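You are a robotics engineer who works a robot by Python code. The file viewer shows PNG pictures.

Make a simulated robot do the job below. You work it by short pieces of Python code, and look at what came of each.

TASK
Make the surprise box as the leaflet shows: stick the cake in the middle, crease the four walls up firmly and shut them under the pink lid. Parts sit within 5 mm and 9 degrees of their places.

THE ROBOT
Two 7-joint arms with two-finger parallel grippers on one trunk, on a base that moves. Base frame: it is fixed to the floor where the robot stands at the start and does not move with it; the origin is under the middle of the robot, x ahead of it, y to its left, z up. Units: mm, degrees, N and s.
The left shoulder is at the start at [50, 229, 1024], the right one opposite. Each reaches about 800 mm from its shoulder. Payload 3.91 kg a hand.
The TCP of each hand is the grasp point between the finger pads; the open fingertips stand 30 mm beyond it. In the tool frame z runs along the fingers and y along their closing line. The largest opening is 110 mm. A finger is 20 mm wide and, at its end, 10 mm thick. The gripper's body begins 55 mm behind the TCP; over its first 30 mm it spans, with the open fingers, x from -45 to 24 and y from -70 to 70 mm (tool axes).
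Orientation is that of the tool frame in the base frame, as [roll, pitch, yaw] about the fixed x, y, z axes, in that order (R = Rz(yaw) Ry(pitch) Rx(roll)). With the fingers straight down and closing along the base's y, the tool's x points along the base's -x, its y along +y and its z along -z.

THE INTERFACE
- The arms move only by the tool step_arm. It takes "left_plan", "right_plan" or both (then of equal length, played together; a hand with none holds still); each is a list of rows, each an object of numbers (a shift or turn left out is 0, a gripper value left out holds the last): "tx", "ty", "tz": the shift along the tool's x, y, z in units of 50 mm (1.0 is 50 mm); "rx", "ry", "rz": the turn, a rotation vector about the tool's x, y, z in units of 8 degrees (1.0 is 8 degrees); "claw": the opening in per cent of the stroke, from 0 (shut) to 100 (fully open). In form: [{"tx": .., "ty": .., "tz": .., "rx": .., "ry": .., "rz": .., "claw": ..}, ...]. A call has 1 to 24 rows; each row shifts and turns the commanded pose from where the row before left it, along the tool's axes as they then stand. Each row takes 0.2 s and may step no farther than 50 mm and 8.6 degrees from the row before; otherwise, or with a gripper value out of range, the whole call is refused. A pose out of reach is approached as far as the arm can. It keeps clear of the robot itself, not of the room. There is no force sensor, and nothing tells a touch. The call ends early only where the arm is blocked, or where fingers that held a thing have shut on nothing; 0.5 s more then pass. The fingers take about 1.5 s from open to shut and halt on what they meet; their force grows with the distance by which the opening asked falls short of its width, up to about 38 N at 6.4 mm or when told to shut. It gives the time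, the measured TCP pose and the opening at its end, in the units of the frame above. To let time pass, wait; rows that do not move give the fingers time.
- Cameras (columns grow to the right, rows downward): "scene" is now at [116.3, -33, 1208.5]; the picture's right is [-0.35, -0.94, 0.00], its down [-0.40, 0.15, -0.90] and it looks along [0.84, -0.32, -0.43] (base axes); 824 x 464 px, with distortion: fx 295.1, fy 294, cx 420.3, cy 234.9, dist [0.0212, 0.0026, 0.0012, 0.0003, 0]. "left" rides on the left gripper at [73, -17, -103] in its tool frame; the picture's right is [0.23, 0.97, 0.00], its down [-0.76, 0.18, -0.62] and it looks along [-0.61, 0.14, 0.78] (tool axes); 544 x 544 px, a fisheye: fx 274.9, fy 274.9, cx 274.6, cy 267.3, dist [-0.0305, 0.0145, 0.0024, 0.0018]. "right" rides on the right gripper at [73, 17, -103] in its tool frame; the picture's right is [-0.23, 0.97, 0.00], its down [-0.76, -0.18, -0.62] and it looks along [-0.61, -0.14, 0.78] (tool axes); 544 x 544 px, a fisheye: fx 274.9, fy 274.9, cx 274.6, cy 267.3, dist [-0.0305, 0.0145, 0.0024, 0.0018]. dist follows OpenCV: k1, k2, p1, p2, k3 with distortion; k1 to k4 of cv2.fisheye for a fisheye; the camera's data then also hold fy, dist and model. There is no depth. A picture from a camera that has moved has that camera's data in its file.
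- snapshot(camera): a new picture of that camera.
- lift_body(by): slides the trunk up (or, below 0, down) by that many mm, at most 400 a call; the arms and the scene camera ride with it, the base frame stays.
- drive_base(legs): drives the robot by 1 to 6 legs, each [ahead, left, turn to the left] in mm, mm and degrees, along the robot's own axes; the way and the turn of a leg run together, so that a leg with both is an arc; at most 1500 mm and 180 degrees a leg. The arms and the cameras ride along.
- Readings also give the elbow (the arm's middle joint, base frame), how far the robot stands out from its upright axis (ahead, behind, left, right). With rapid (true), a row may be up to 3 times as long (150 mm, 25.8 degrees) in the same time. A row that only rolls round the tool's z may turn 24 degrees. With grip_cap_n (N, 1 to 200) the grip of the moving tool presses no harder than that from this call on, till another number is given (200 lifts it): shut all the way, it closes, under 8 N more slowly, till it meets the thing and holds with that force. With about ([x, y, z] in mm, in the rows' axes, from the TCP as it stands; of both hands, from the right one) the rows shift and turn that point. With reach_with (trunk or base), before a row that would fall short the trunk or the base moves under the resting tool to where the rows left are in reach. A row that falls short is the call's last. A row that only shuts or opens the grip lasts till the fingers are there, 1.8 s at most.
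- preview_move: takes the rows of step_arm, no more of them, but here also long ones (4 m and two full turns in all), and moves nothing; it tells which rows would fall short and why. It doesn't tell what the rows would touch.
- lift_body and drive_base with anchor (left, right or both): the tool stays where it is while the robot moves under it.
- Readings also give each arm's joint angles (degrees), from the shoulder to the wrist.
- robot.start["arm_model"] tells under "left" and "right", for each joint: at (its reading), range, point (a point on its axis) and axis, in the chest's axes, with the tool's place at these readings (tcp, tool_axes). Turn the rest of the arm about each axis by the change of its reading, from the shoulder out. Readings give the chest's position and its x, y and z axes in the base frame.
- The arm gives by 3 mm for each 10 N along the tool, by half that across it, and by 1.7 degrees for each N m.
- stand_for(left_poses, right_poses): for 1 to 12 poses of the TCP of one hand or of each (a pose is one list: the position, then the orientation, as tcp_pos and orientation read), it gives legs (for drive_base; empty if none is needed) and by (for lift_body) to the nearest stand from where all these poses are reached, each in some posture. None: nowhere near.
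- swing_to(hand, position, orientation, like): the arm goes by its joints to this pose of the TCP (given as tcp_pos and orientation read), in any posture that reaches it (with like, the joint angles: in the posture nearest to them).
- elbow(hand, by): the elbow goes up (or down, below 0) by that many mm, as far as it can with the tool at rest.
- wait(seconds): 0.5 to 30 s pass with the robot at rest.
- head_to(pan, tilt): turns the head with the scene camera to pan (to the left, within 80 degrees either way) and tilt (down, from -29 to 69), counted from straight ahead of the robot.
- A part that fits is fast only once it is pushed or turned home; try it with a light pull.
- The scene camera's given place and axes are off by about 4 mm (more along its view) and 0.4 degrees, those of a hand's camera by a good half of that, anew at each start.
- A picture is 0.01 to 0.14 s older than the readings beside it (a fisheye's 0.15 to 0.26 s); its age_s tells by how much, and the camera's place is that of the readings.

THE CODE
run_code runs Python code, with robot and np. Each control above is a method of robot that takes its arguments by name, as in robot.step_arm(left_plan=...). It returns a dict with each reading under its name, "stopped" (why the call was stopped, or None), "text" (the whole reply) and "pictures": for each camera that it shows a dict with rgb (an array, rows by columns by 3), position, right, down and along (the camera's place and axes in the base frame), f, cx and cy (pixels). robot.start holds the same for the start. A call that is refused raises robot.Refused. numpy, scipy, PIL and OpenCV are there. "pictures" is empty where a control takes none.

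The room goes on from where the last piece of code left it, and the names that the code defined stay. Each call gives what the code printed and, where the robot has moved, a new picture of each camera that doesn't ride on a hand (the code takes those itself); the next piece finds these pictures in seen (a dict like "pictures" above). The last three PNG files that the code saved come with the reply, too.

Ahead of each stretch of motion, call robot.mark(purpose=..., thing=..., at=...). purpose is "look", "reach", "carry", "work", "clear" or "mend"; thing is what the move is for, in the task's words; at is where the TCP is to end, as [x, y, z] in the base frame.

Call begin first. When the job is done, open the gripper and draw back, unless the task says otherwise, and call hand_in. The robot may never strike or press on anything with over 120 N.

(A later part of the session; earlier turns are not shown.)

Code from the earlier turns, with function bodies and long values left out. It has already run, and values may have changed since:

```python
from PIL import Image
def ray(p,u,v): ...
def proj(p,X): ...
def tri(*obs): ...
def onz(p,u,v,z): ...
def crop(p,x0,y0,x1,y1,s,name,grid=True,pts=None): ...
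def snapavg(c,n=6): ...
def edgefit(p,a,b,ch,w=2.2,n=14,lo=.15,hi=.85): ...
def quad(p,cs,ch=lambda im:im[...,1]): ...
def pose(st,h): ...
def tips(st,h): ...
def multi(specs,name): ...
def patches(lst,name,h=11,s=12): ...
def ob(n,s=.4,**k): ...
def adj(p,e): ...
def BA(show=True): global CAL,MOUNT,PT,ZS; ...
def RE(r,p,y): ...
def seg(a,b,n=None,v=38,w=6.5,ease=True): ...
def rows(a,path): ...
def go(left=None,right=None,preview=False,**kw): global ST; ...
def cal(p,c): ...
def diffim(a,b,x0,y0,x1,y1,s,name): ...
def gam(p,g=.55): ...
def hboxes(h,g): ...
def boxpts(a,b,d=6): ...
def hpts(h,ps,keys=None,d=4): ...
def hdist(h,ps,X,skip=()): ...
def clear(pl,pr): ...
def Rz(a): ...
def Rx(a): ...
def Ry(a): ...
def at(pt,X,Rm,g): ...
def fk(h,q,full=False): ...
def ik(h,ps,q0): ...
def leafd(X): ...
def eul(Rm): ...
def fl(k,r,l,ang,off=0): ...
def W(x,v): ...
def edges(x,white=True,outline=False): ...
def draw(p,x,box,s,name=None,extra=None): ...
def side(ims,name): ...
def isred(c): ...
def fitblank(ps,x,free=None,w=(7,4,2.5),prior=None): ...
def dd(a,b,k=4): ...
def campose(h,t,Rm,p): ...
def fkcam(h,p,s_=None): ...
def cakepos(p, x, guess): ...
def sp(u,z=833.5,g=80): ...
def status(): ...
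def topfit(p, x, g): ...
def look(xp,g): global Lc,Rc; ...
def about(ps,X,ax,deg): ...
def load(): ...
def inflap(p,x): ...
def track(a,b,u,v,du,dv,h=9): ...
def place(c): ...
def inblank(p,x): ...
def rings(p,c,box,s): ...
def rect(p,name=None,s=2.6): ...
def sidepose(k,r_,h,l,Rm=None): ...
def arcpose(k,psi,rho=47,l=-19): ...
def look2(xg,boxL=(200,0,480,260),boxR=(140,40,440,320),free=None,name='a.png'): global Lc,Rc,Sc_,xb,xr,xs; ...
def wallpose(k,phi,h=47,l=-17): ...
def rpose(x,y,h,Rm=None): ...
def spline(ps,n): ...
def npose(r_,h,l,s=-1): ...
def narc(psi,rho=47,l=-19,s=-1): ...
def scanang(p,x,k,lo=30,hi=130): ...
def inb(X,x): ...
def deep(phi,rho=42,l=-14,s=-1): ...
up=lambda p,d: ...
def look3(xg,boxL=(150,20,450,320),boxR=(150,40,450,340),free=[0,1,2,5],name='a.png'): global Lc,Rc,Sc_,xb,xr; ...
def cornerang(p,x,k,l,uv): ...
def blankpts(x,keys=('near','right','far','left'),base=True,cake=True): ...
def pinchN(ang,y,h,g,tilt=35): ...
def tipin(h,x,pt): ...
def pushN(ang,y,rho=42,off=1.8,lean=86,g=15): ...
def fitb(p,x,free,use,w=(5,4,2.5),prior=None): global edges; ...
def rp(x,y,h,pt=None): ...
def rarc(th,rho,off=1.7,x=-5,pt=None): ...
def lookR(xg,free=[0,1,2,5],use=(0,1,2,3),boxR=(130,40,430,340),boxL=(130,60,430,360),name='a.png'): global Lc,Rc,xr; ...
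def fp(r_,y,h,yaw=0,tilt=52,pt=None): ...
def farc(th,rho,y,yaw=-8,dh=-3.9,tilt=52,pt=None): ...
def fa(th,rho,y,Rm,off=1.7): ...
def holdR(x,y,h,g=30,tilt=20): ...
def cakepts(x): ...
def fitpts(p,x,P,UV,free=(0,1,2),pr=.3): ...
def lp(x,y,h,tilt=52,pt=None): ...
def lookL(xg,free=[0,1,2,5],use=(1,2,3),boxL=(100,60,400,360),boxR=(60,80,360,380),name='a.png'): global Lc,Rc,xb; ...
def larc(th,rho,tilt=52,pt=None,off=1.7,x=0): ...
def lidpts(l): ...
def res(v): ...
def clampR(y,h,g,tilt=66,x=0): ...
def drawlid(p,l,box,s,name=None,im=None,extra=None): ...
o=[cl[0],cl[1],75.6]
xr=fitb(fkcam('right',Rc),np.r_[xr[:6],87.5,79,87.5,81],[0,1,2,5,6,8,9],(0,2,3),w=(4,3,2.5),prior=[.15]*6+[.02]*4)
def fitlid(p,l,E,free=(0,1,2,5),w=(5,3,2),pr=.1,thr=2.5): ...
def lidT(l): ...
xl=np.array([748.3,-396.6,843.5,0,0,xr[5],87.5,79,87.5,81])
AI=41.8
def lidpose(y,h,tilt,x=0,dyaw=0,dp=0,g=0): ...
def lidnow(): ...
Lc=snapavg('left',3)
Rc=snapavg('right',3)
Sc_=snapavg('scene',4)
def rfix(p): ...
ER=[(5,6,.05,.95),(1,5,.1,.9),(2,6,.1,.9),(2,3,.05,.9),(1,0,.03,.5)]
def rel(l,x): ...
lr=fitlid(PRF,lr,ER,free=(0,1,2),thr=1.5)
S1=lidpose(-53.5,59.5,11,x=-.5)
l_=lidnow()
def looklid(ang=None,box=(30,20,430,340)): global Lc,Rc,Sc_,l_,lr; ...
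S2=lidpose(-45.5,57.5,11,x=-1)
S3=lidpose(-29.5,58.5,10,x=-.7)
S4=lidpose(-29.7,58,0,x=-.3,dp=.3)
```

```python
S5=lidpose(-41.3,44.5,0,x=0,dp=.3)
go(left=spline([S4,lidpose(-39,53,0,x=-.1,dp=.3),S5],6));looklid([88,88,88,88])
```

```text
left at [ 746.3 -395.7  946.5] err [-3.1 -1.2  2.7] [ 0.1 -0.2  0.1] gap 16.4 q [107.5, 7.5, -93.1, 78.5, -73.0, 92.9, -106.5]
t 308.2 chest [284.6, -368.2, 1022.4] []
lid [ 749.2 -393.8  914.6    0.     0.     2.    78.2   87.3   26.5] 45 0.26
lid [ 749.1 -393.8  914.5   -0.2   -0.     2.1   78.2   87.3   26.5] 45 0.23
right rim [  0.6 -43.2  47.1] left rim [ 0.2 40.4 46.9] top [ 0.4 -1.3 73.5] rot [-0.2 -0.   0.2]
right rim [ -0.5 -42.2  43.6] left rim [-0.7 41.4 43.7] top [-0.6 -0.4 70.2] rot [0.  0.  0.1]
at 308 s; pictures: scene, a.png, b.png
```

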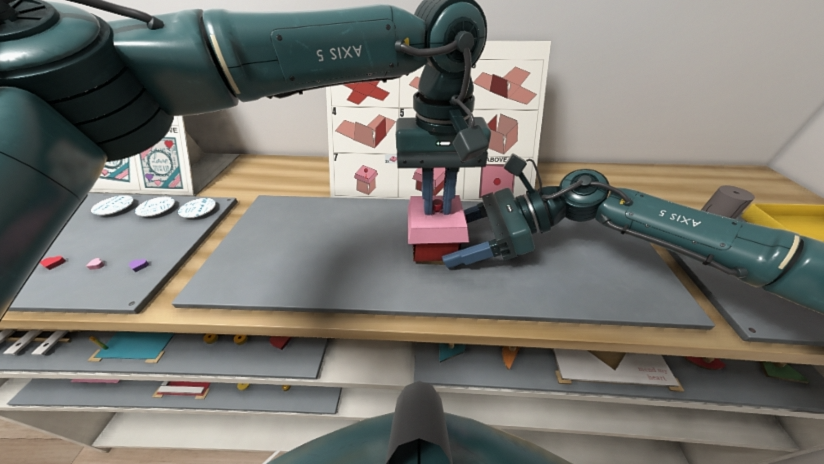

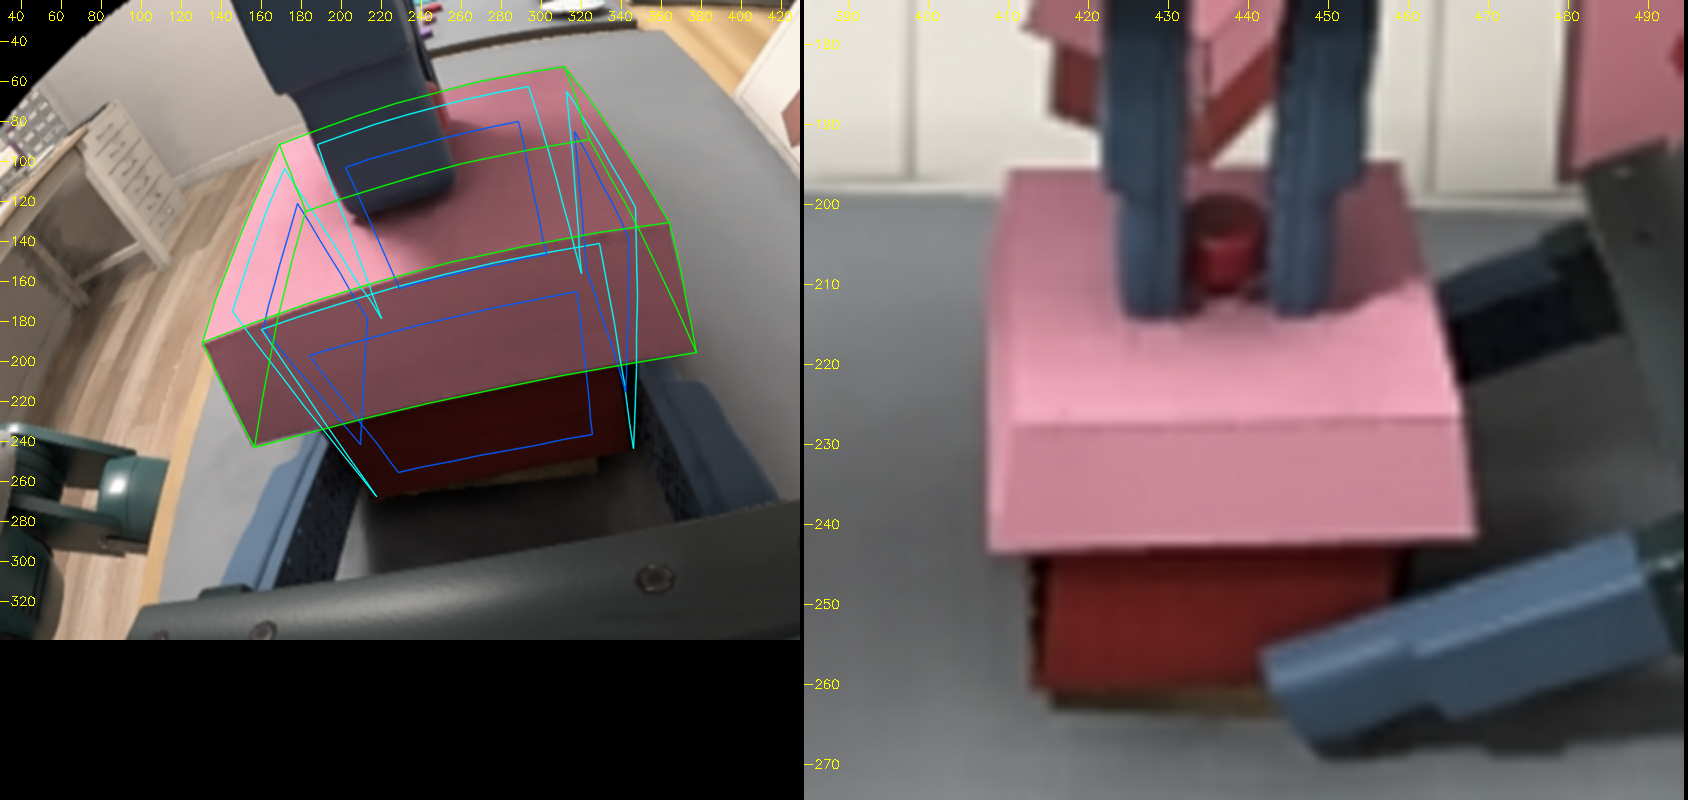

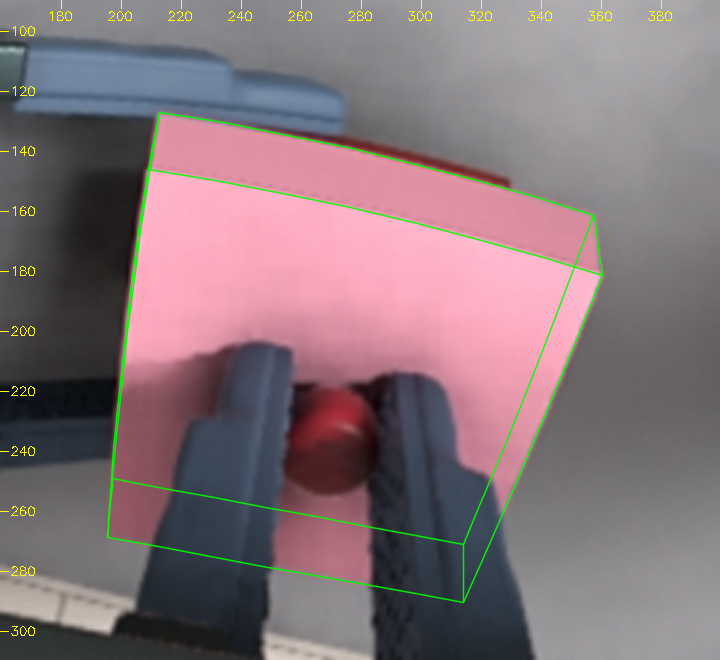

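```python
S6=lidpose(-40.5,38.5,0,x=-.2,dp=.3)
robot.mark(purpose='work',thing='pink lid (press home)',at=list(S6[0]))
go(left=seg(S5,S6,4)+[S6]*3);looklid([89,89,89,89]);status()
```

```text
left at [ 746.2 -394.5  944.7] err [-3.  -0.8  6.9] [ 0.  -0.6  0.1] gap 16.4 q [107.3, 7.8, -93.1, 79.0, -73.3, 92.6, -106.4]
t 309.7 chest [284.2, -368.2, 1022.4] []
lid [ 749.2 -393.4  911.9   -0.1   -0.2    1.9   78.2   87.3   26.5] 45 0.26
lid [ 749.2 -393.3  911.8   -0.3    0.     2.1   78.2   87.3   26.5] 45 0.23
right rim [  0.6 -42.7  44.4] left rim [ 0.3 40.9 44. ] top [ 0.5 -0.8 70.7] rot [-0.3  0.   0.2]
right rim [ -0.8 -41.6  42.2] left rim [-0.9 42.  42.1] top [-0.9  0.3 68.7] rot [-0.1 -0.2  0. ]
left fk [-3.1 -1.7  5.3] rd [-3.  -0.8  6.9] [ 0.  -0.6  0.1]
right fk [-0.8 -2.7 -0.2] rd [ 0.  -1.4  0.2] [-0.2 -0.  -0.2]
[284.7, -364.8, -0.4] [284.2, -368.2, 1022.4] [-0.0006, -0.0001, 1.0]
at 310 s; pictures: scene, a.png, b.png
```

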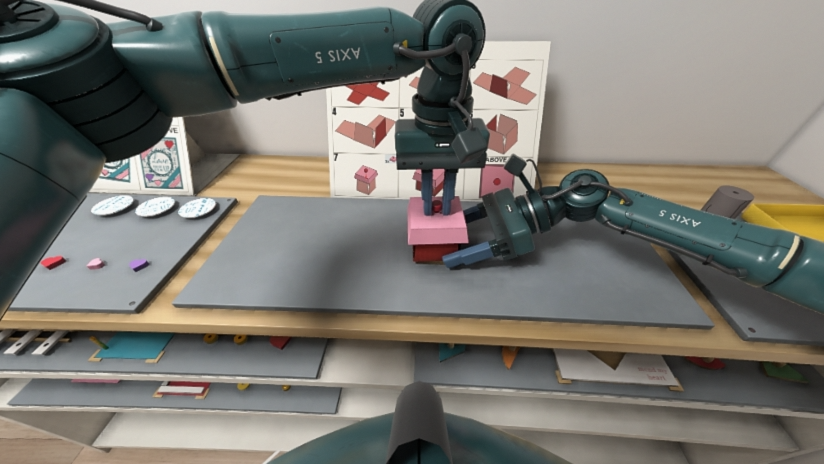

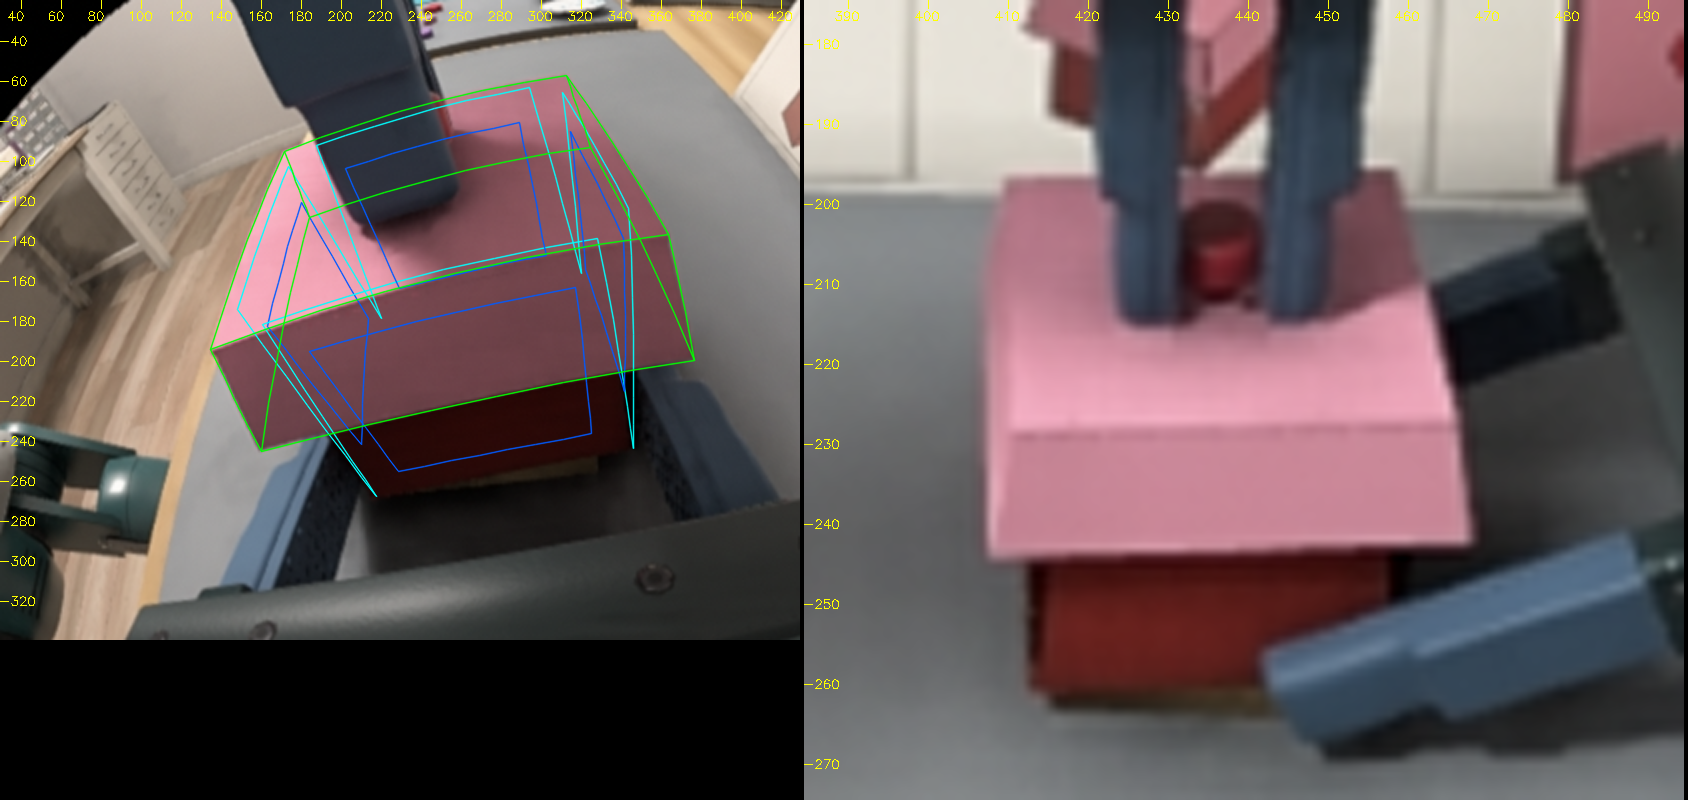

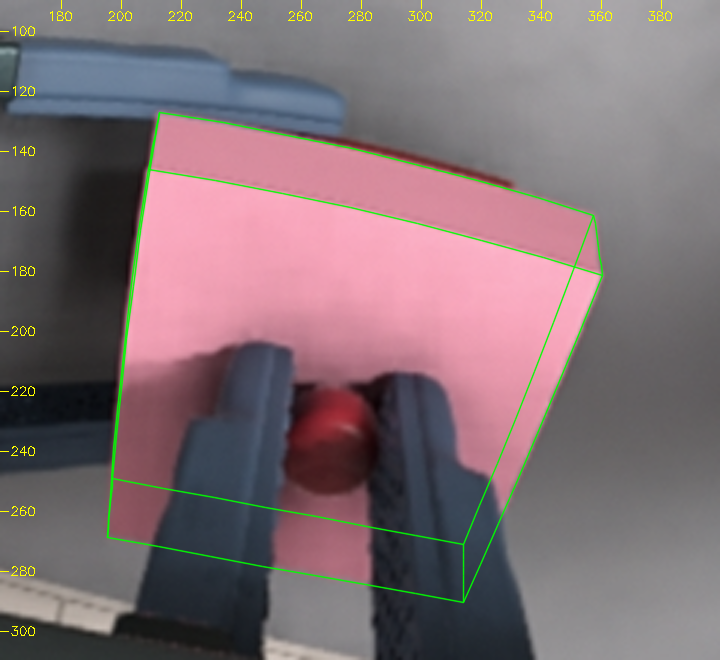

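```python
R_before=Rc;S_before=Sc_
S7=lidpose(-40.3,46.5,0,x=-.3,dp=.3)
robot.mark(purpose='work',thing='pink lid (light pull)',at=list(S7[0]))
go(left=seg(S6,S7,3));looklid([89,89,89,89]);status()
multi([(R_before,190,180,390,290,4),(Rc,190,180,390,290,4)],'b.png')
```

```text
left at [ 746.7 -393.6  947.5] err [-2.4 -0.1  1.7] [ 0.1 -0.3  0.1] gap 16.4 q [107.6, 7.7, -93.0, 78.4, -73.0, 93.2, -106.7]
t 310.6 chest [284.6, -368.1, 1022.3] []
lid [ 749.4 -392.3  914.     0.1    0.     2.1   78.2   87.3   26.5] 45 0.29
lid [ 749.5 -392.2  913.9   -0.2    0.2    2.1   78.2   87.3   26.5] 45 0.25
right rim [  0.8 -41.6  46.5] left rim [ 0.5 42.  46.2] top [ 0.8  0.3 72.8] rot [-0.2  0.2  0.2]
right rim [  0.7 -40.   45.1] left rim [ 0.4 43.6 45.3] top [ 0.5  1.7 71.7] rot [0.1 0.  0.2]
left fk [-1.5 -0.6  0.4] rd [-2.4 -0.1  1.7] [ 0.1 -0.3  0.1]
right fk [-0.2 -2.5  0.2] rd [ 0.4 -1.3  0.3] [-0.2  0.  -0.1]
[284.7, -364.7, -0.4] [284.6, -368.1, 1022.3] [0.0, 0.0, 1.0]
at 311 s; pictures: scene, a.png, b.png
```

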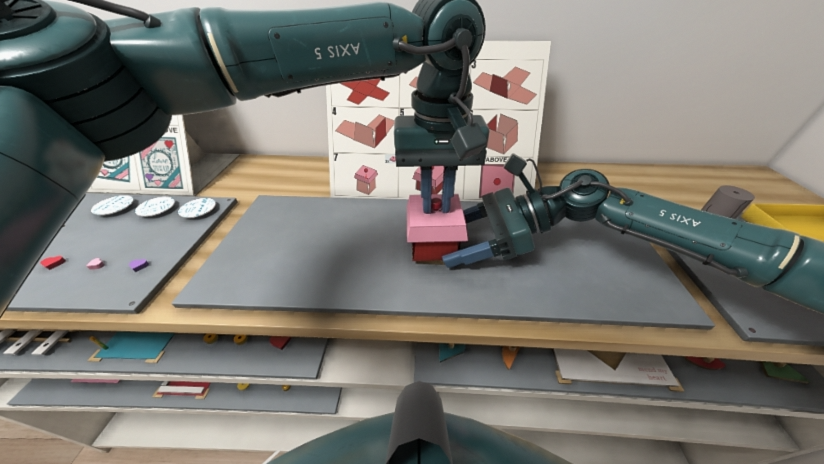

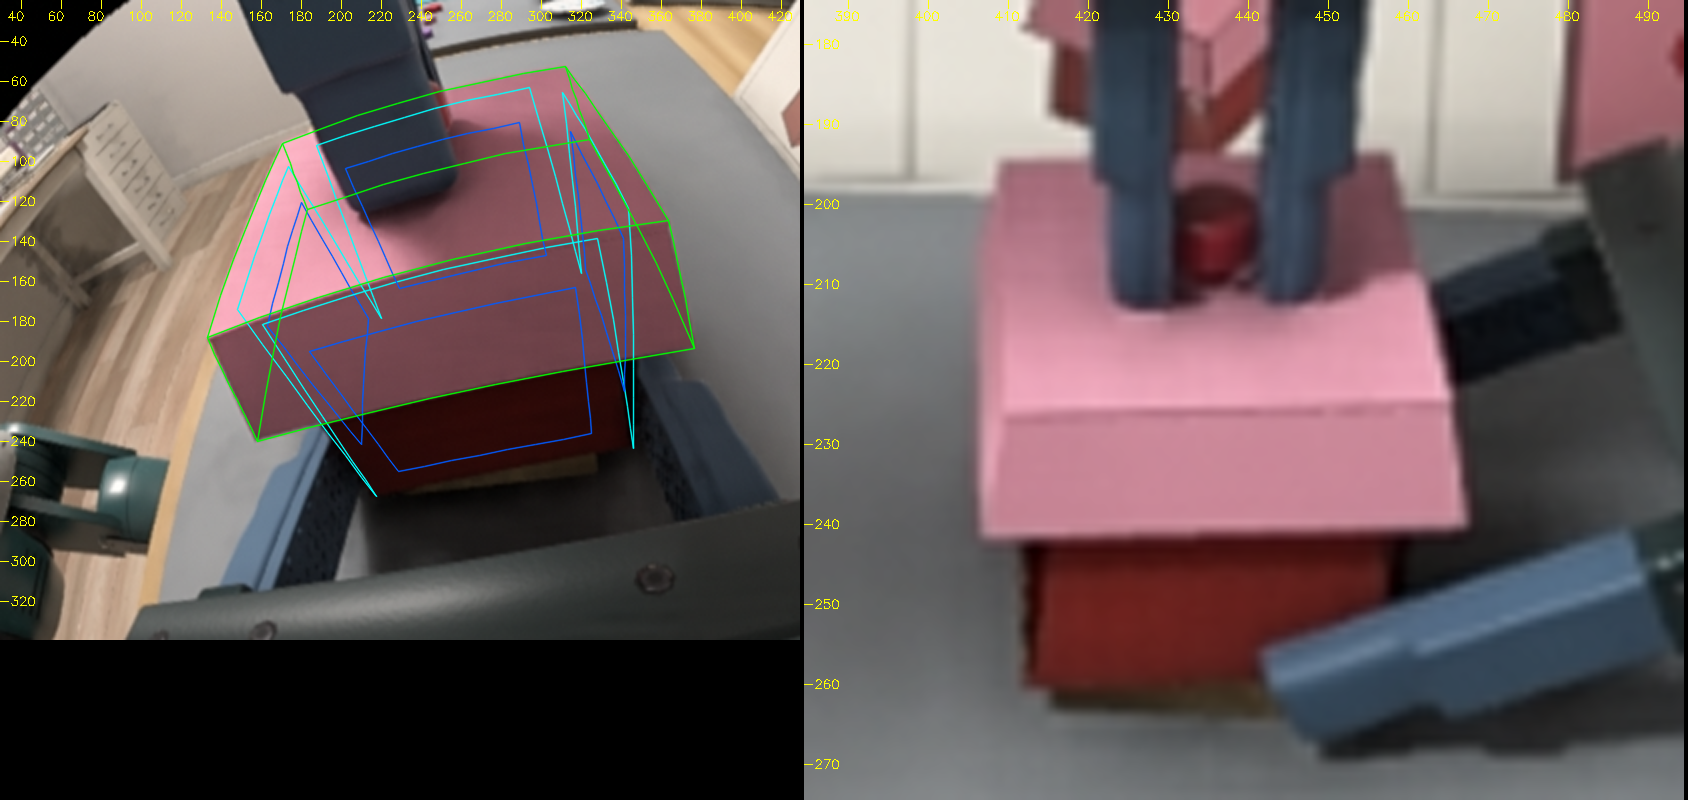

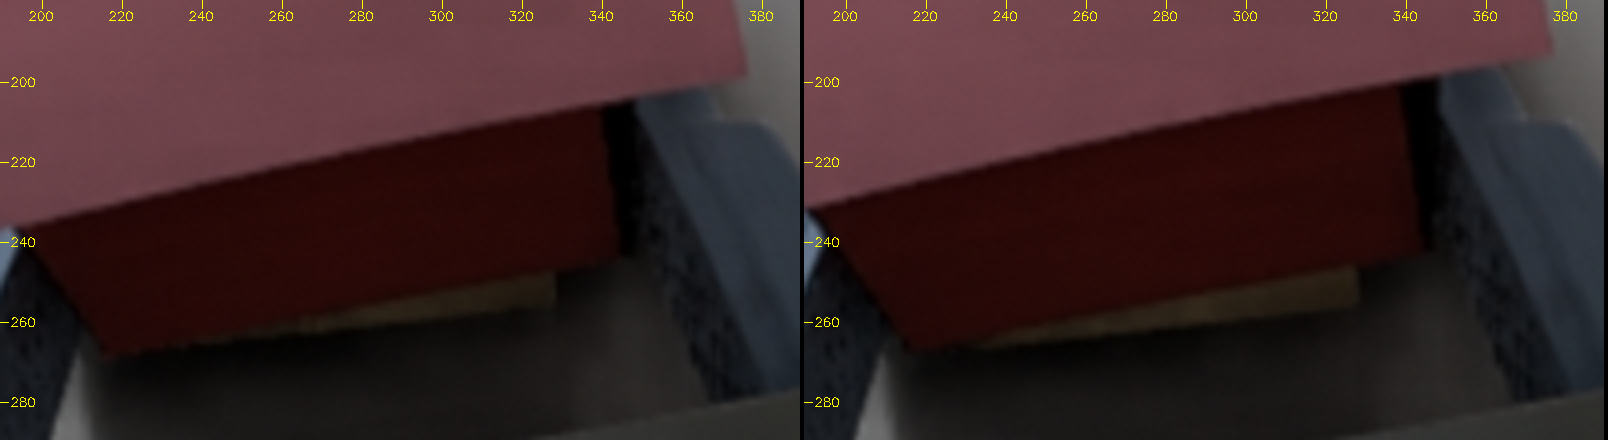

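```python
R_mid=Rc;S_mid=Sc_
S8=lidpose(-40.3,49.8,0,x=-.3,dp=.3)
go(left=seg(S7,S8,2));looklid([89,89,89,89]);status()
multi([(R_mid,190,180,390,290,4),(Rc,190,180,390,290,4)],'b.png')
multi([(S_before,400,225,470,275,8),(S_mid,400,225,470,275,8),(Sc_,400,225,470,275,8)],'a.png')
```

```text
left at [ 748.7 -394.1  951.2] err [-0.4 -0.6  2.1] [ 0.  -0.3  0.1] gap 16.4 q [107.9, 7.5, -92.7, 78.0, -72.7, 93.6, -106.9]
t 311.3 chest [284.6, -368.2, 1022.4] []
lid [ 750.1 -392.9  919.     0.1    0.1    2.    78.2   87.3   26.5] 45 0.27
lid [ 750.1 -392.8  918.9   -0.2    0.2    2.1   78.2   87.3   26.5] 45 0.24
right rim [  1.5 -42.2  51.5] left rim [ 1.1 41.4 51.2] top [ 1.4 -0.3 77.9] rot [-0.2  0.2  0.2]
right rim [  0.2 -41.2  49.3] left rim [ 0.1 42.4 49.4] top [ 0.2  0.6 75.9] rot [0.1 0.1 0.1]
left fk [-1.8 -1.7  1.3] rd [-0.4 -0.6  2.1] [ 0.  -0.3  0.1]
right fk [-0.2 -2.7  0.3] rd [ 0.4 -1.4  0.2] [-0.2  0.  -0.1]
[284.7, -364.7, -0.4] [284.6, -368.2, 1022.4] [0.0, 0.0, 1.0]
at 311 s; pictures: scene, b.png, a.png
```

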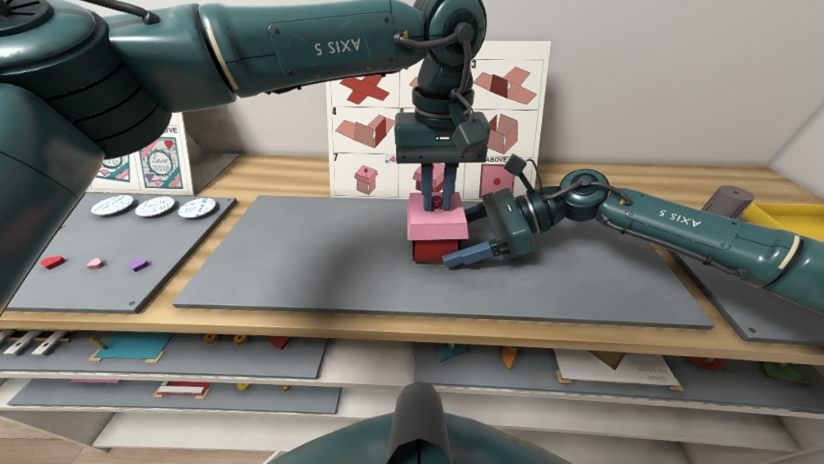

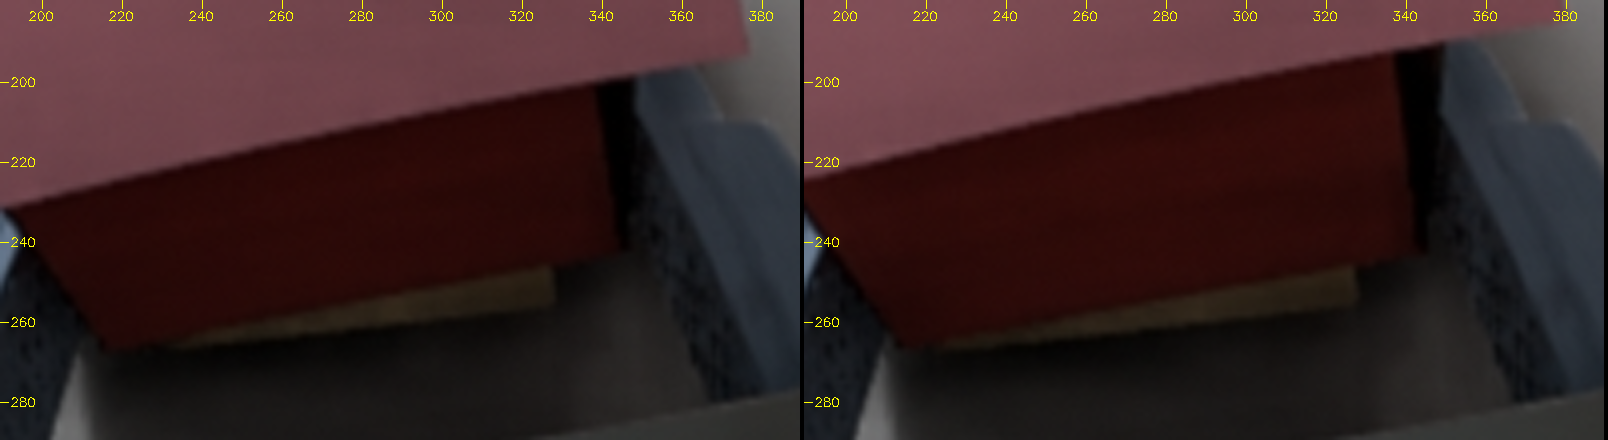

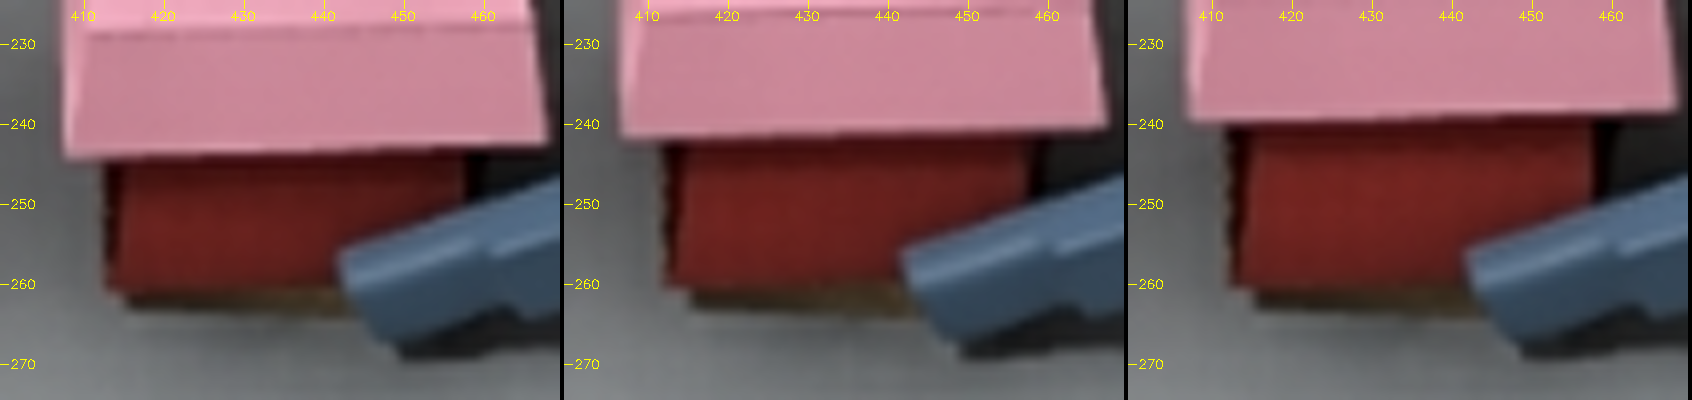

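```python
def shift(ps,cx): q=about(ps,cx,[0,0,1],-3.6);return up(q,[-4.0,0,0])
S9=shift(lidpose(-40.3,44.5,0,x=-.6,dp=.3),xl[:3]);o2=shift(o,xr[:3])
robot.mark(purpose='mend',thing='box (back to the middle of its block)',at=list(S9[0]))
go(left=seg(S8,S9,5),right=seg(o,o2,5))
Rc=snapavg('right',4);pr_=fkcam('right',Rc)
g=lr.copy();g[:3]+=[-4,0,-5];g[5]-=3.6
g=fitlid(pr_,g,ER,free=(0,1,2),w=(10,7,4),thr=1.5);lr=fitlid(pr_,g,ER,free=(0,1,2,3,4,5),w=(4,2),thr=1.5,pr=.5)
xq=xr.copy();xq[0]-=3.5;xq[1]+=.7;xq[5]-=3.6;rel(lr,xq)
q=dict(pr_);q['rgb']=np.clip(255*(pr_['rgb']/255.)**.6,0,255).astype(np.uint8)
drawlid(q,lr,(120,50,400,300),4,'a.png',im=draw(q,xq,(120,50,400,300),4));status()
Sc_=snapavg('scene',4);crop(Sc_,385,175,495,275,8,'b.png')
```

```text
left at [ 742.3 -395.   945.2] err [-2.7 -1.4  1.4] [ 0.1 -0.3  0.2] gap 16.4 q [107.2, 7.9, -92.6, 79.6, -73.3, 93.2, -109.3]
right at [ 742.4 -432.7  859. ] err [-0.6 -0.8  1.2] [-0.2  0.1  0.1] gap 75.2 q [69.6, 50.7, -79.2, 102.4, -47.8, 42.7, -65.0]
t 312.7 chest [284.6, -368.2, 1022.4] []
lid [ 744.8 -393.   913.    -0.2    0.2   -1.5   78.2   87.3   26.5] 45 0.27
lid [ 744.8 -393.   913.    -0.2    0.3   -1.5   78.2   87.3   26.5] 45 0.26
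right rim [ -0.3 -43.1  45.6] left rim [-0.7 40.5 45.3] top [-0.3 -1.2 72. ] rot [-0.2  0.3  0.2]
left fk [-2.3 -1.6  0.2] rd [-2.7 -1.4  1.4] [ 0.1 -0.3  0.2]
right fk [-0.7 -1.6 -0.3] rd [-0.6 -0.8  1.2] [-0.2  0.1  0.1]
[284.7, -364.7, -0.4] [284.6, -368.2, 1022.4] [0.0, 0.0, 1.0]
at 313 s; pictures: scene, a.png, b.png
```

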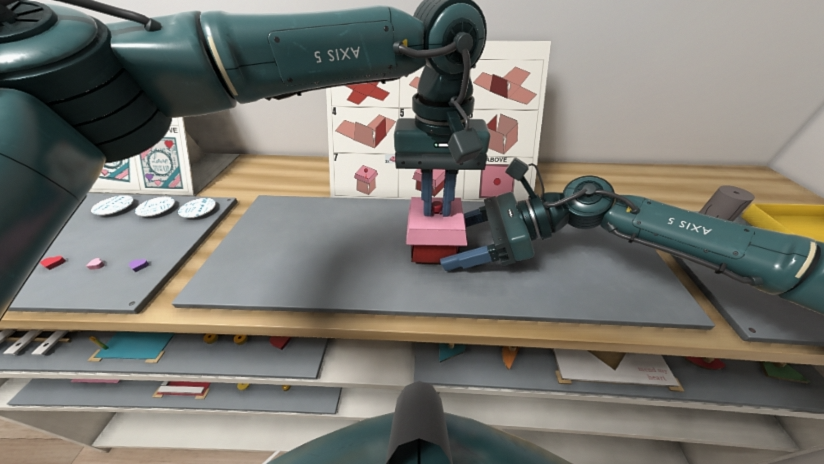

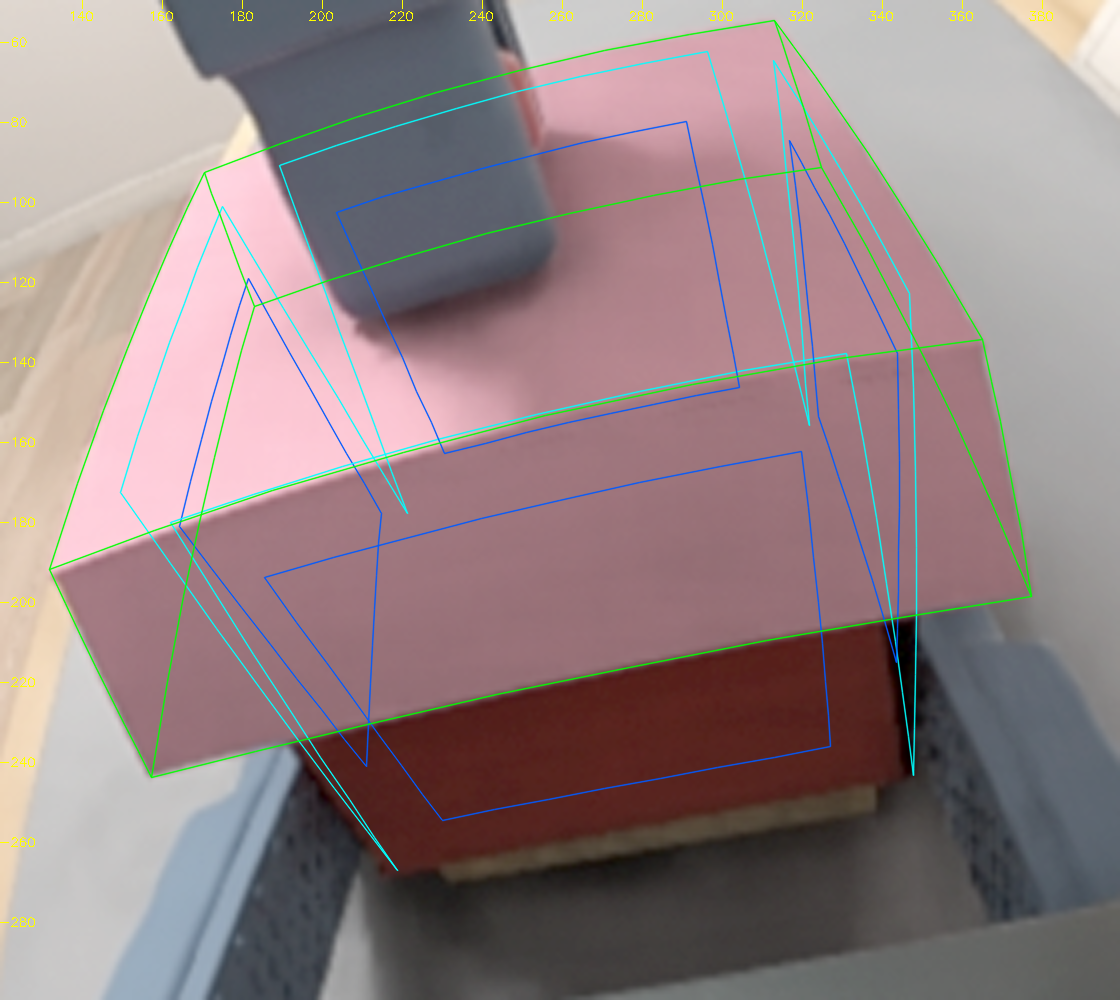

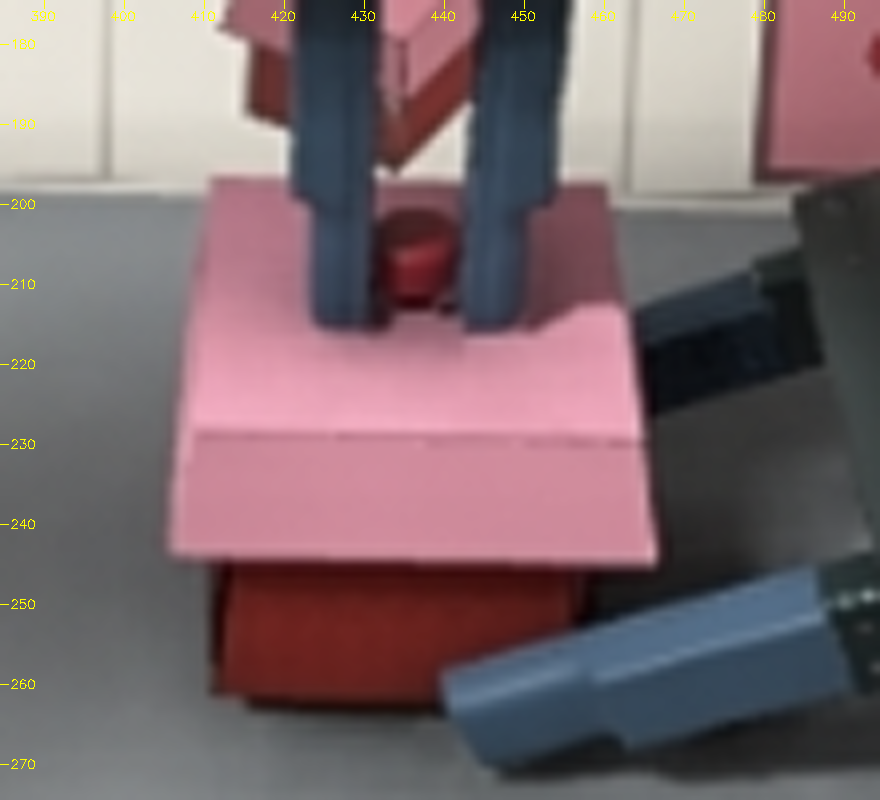

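```python
S10=up(S9,[0,0.4,-7.5])
robot.mark(purpose='work',thing='pink lid (press home)',at=list(S10[0]))
o3=[o2[0],o2[1],94];d_=Rz(-1.7)@np.array([0,-1.,0])
o4=[o2[0]+d_*45+[0,0,6],o2[1],94];o5=[o2[0]+d_*105+[0,0,40],o2[1],94]
go(left=seg(S9,S10,4)+[S10]*2,right=[o2]*3+[o3]*3+spline([o3,o4,o5],8))
Rc=snapavg('right',4);pr_=fkcam('right',Rc)
g=lr.copy();g[2]-=1.2
g=fitlid(pr_,g,ER,free=(0,1,2),w=(7,4),thr=1.5);lr=fitlid(pr_,g,ER,free=(0,1,2,3,4,5),w=(4,2),thr=1.5,pr=.5);rel(lr,xq)
drawlid(pr_,lr,(170,50,350,210),6,'a.png',im=draw(pr_,xq,(170,50,350,210),6));status();R_pressed=Rc;PRF=dict(pr_)
```

```text
left at [ 742.  -393.9  943.8] err [-3.  -0.7  7.5] [-0.1 -0.5 -0. ] gap 16.4 q [107.0, 8.3, -92.6, 80.3, -73.7, 92.7, -109.1]
right at [ 738.3 -535.6  900. ] err [-1.6  1.3  2.2] [-0.3  0.   0. ] gap 94.0 q [70.2, 64.1, -73.2, 101.3, -38.4, 56.9, -72.1]
t 316.1 chest [283.8, -367.0, 1024.2] []
lid [ 743.8 -390.7  913.2   -0.2    0.3   -1.5   78.2   87.3   26.5] 45 0.21
lid [ 743.6 -390.7  913.2   -0.     0.1   -1.2   78.2   87.3   26.5] 45 0.16
right rim [ -1.3 -40.7  45.7] left rim [-2.  42.9 45.7] top [-1.6  1.1 72.2] rot [-0.   0.1  0.5]
left fk [-3.1 -0.1  7.9] rd [-3.  -0.7  7.5] [-0.1 -0.5 -0. ]
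right fk [-2.8  1.6  2.2] rd [-1.6  1.3  2.2] [-0.3  0.   0. ]
[284.7, -364.7, -0.4] [283.8, -367.0, 1024.2] [-0.0008, 0.0, 1.0]
at 316 s; pictures: scene, a.png
```

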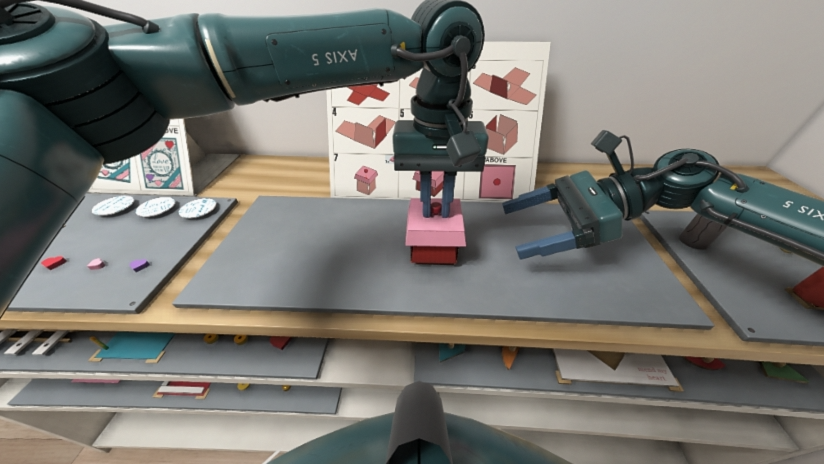

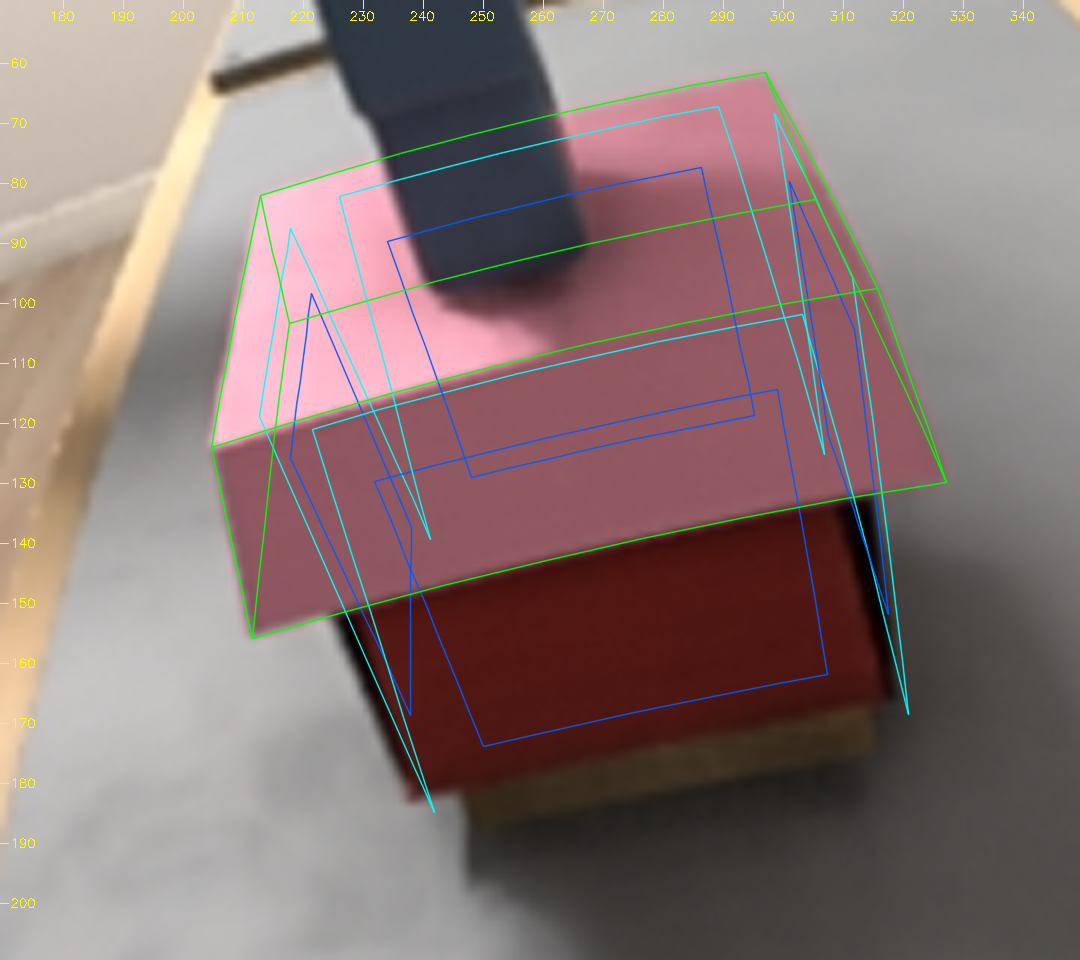

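```python
S11=up(S10,[0,0,1.0]);S11[2]=30
fin_=[S11[0]+np.array([-25,170,75.]),S11[1],40]
robot.mark(purpose='clear',thing='pink lid',at=list(fin_[0]))
u1=up(S11,[0,0,12]);u2=up(S11,[0,6,42]);u2[2]=36
go(left=[S11]*5+[up(S11,[0,0,5])]+[u1]+spline([u1,u2,fin_],10))
Rc=snapavg('right',5);Lc=snapavg('left',4);Sc_=snapavg('scene',6);pr_=rfix(Rc)
ER2=ER+[(0,3,.05,.95)]
l2=fitlid(pr_,lr,ER2,free=(0,1,2),w=(7,4),thr=1.5);l2=fitlid(pr_,l2,ER2,free=(0,1,2,3,4,5),w=(4,2),thr=1.5,pr=.5);print((l2-lr).round(1))
multi([(R_pressed,190,50,340,200,5),(Rc,190,50,340,200,5)],'a.png')
crop(Sc_,385,175,495,275,8,'b.png');Image.fromarray(Lc['rgb'].astype(np.uint8)).resize((1088,1088)).save('c.png')
```

```text
left at [ 718.4 -224.7 1014.7] err [-1.6 -1.5  2.4] [ 0.1 -0.2  0.1] gap 40.4 q [114.7, 36.2, -89.2, 97.3, -68.1, 102.6, -117.4]
t 320.3 chest [283.9, -367.7, 1025.1] []
lid [ 742.7 -391.   914.2   -0.     0.1   -1.2   78.2   87.3   26.5] 54 0.53
lid [ 742.7 -391.   914.2   -0.4    0.1   -1.3   78.2   87.3   26.5] 54 0.46
[-0.9 -0.3  1.  -0.3 -0.1 -0.   0.   0.   0. ]
at 320 s; pictures: scene, a.png, b.png, c.png
```

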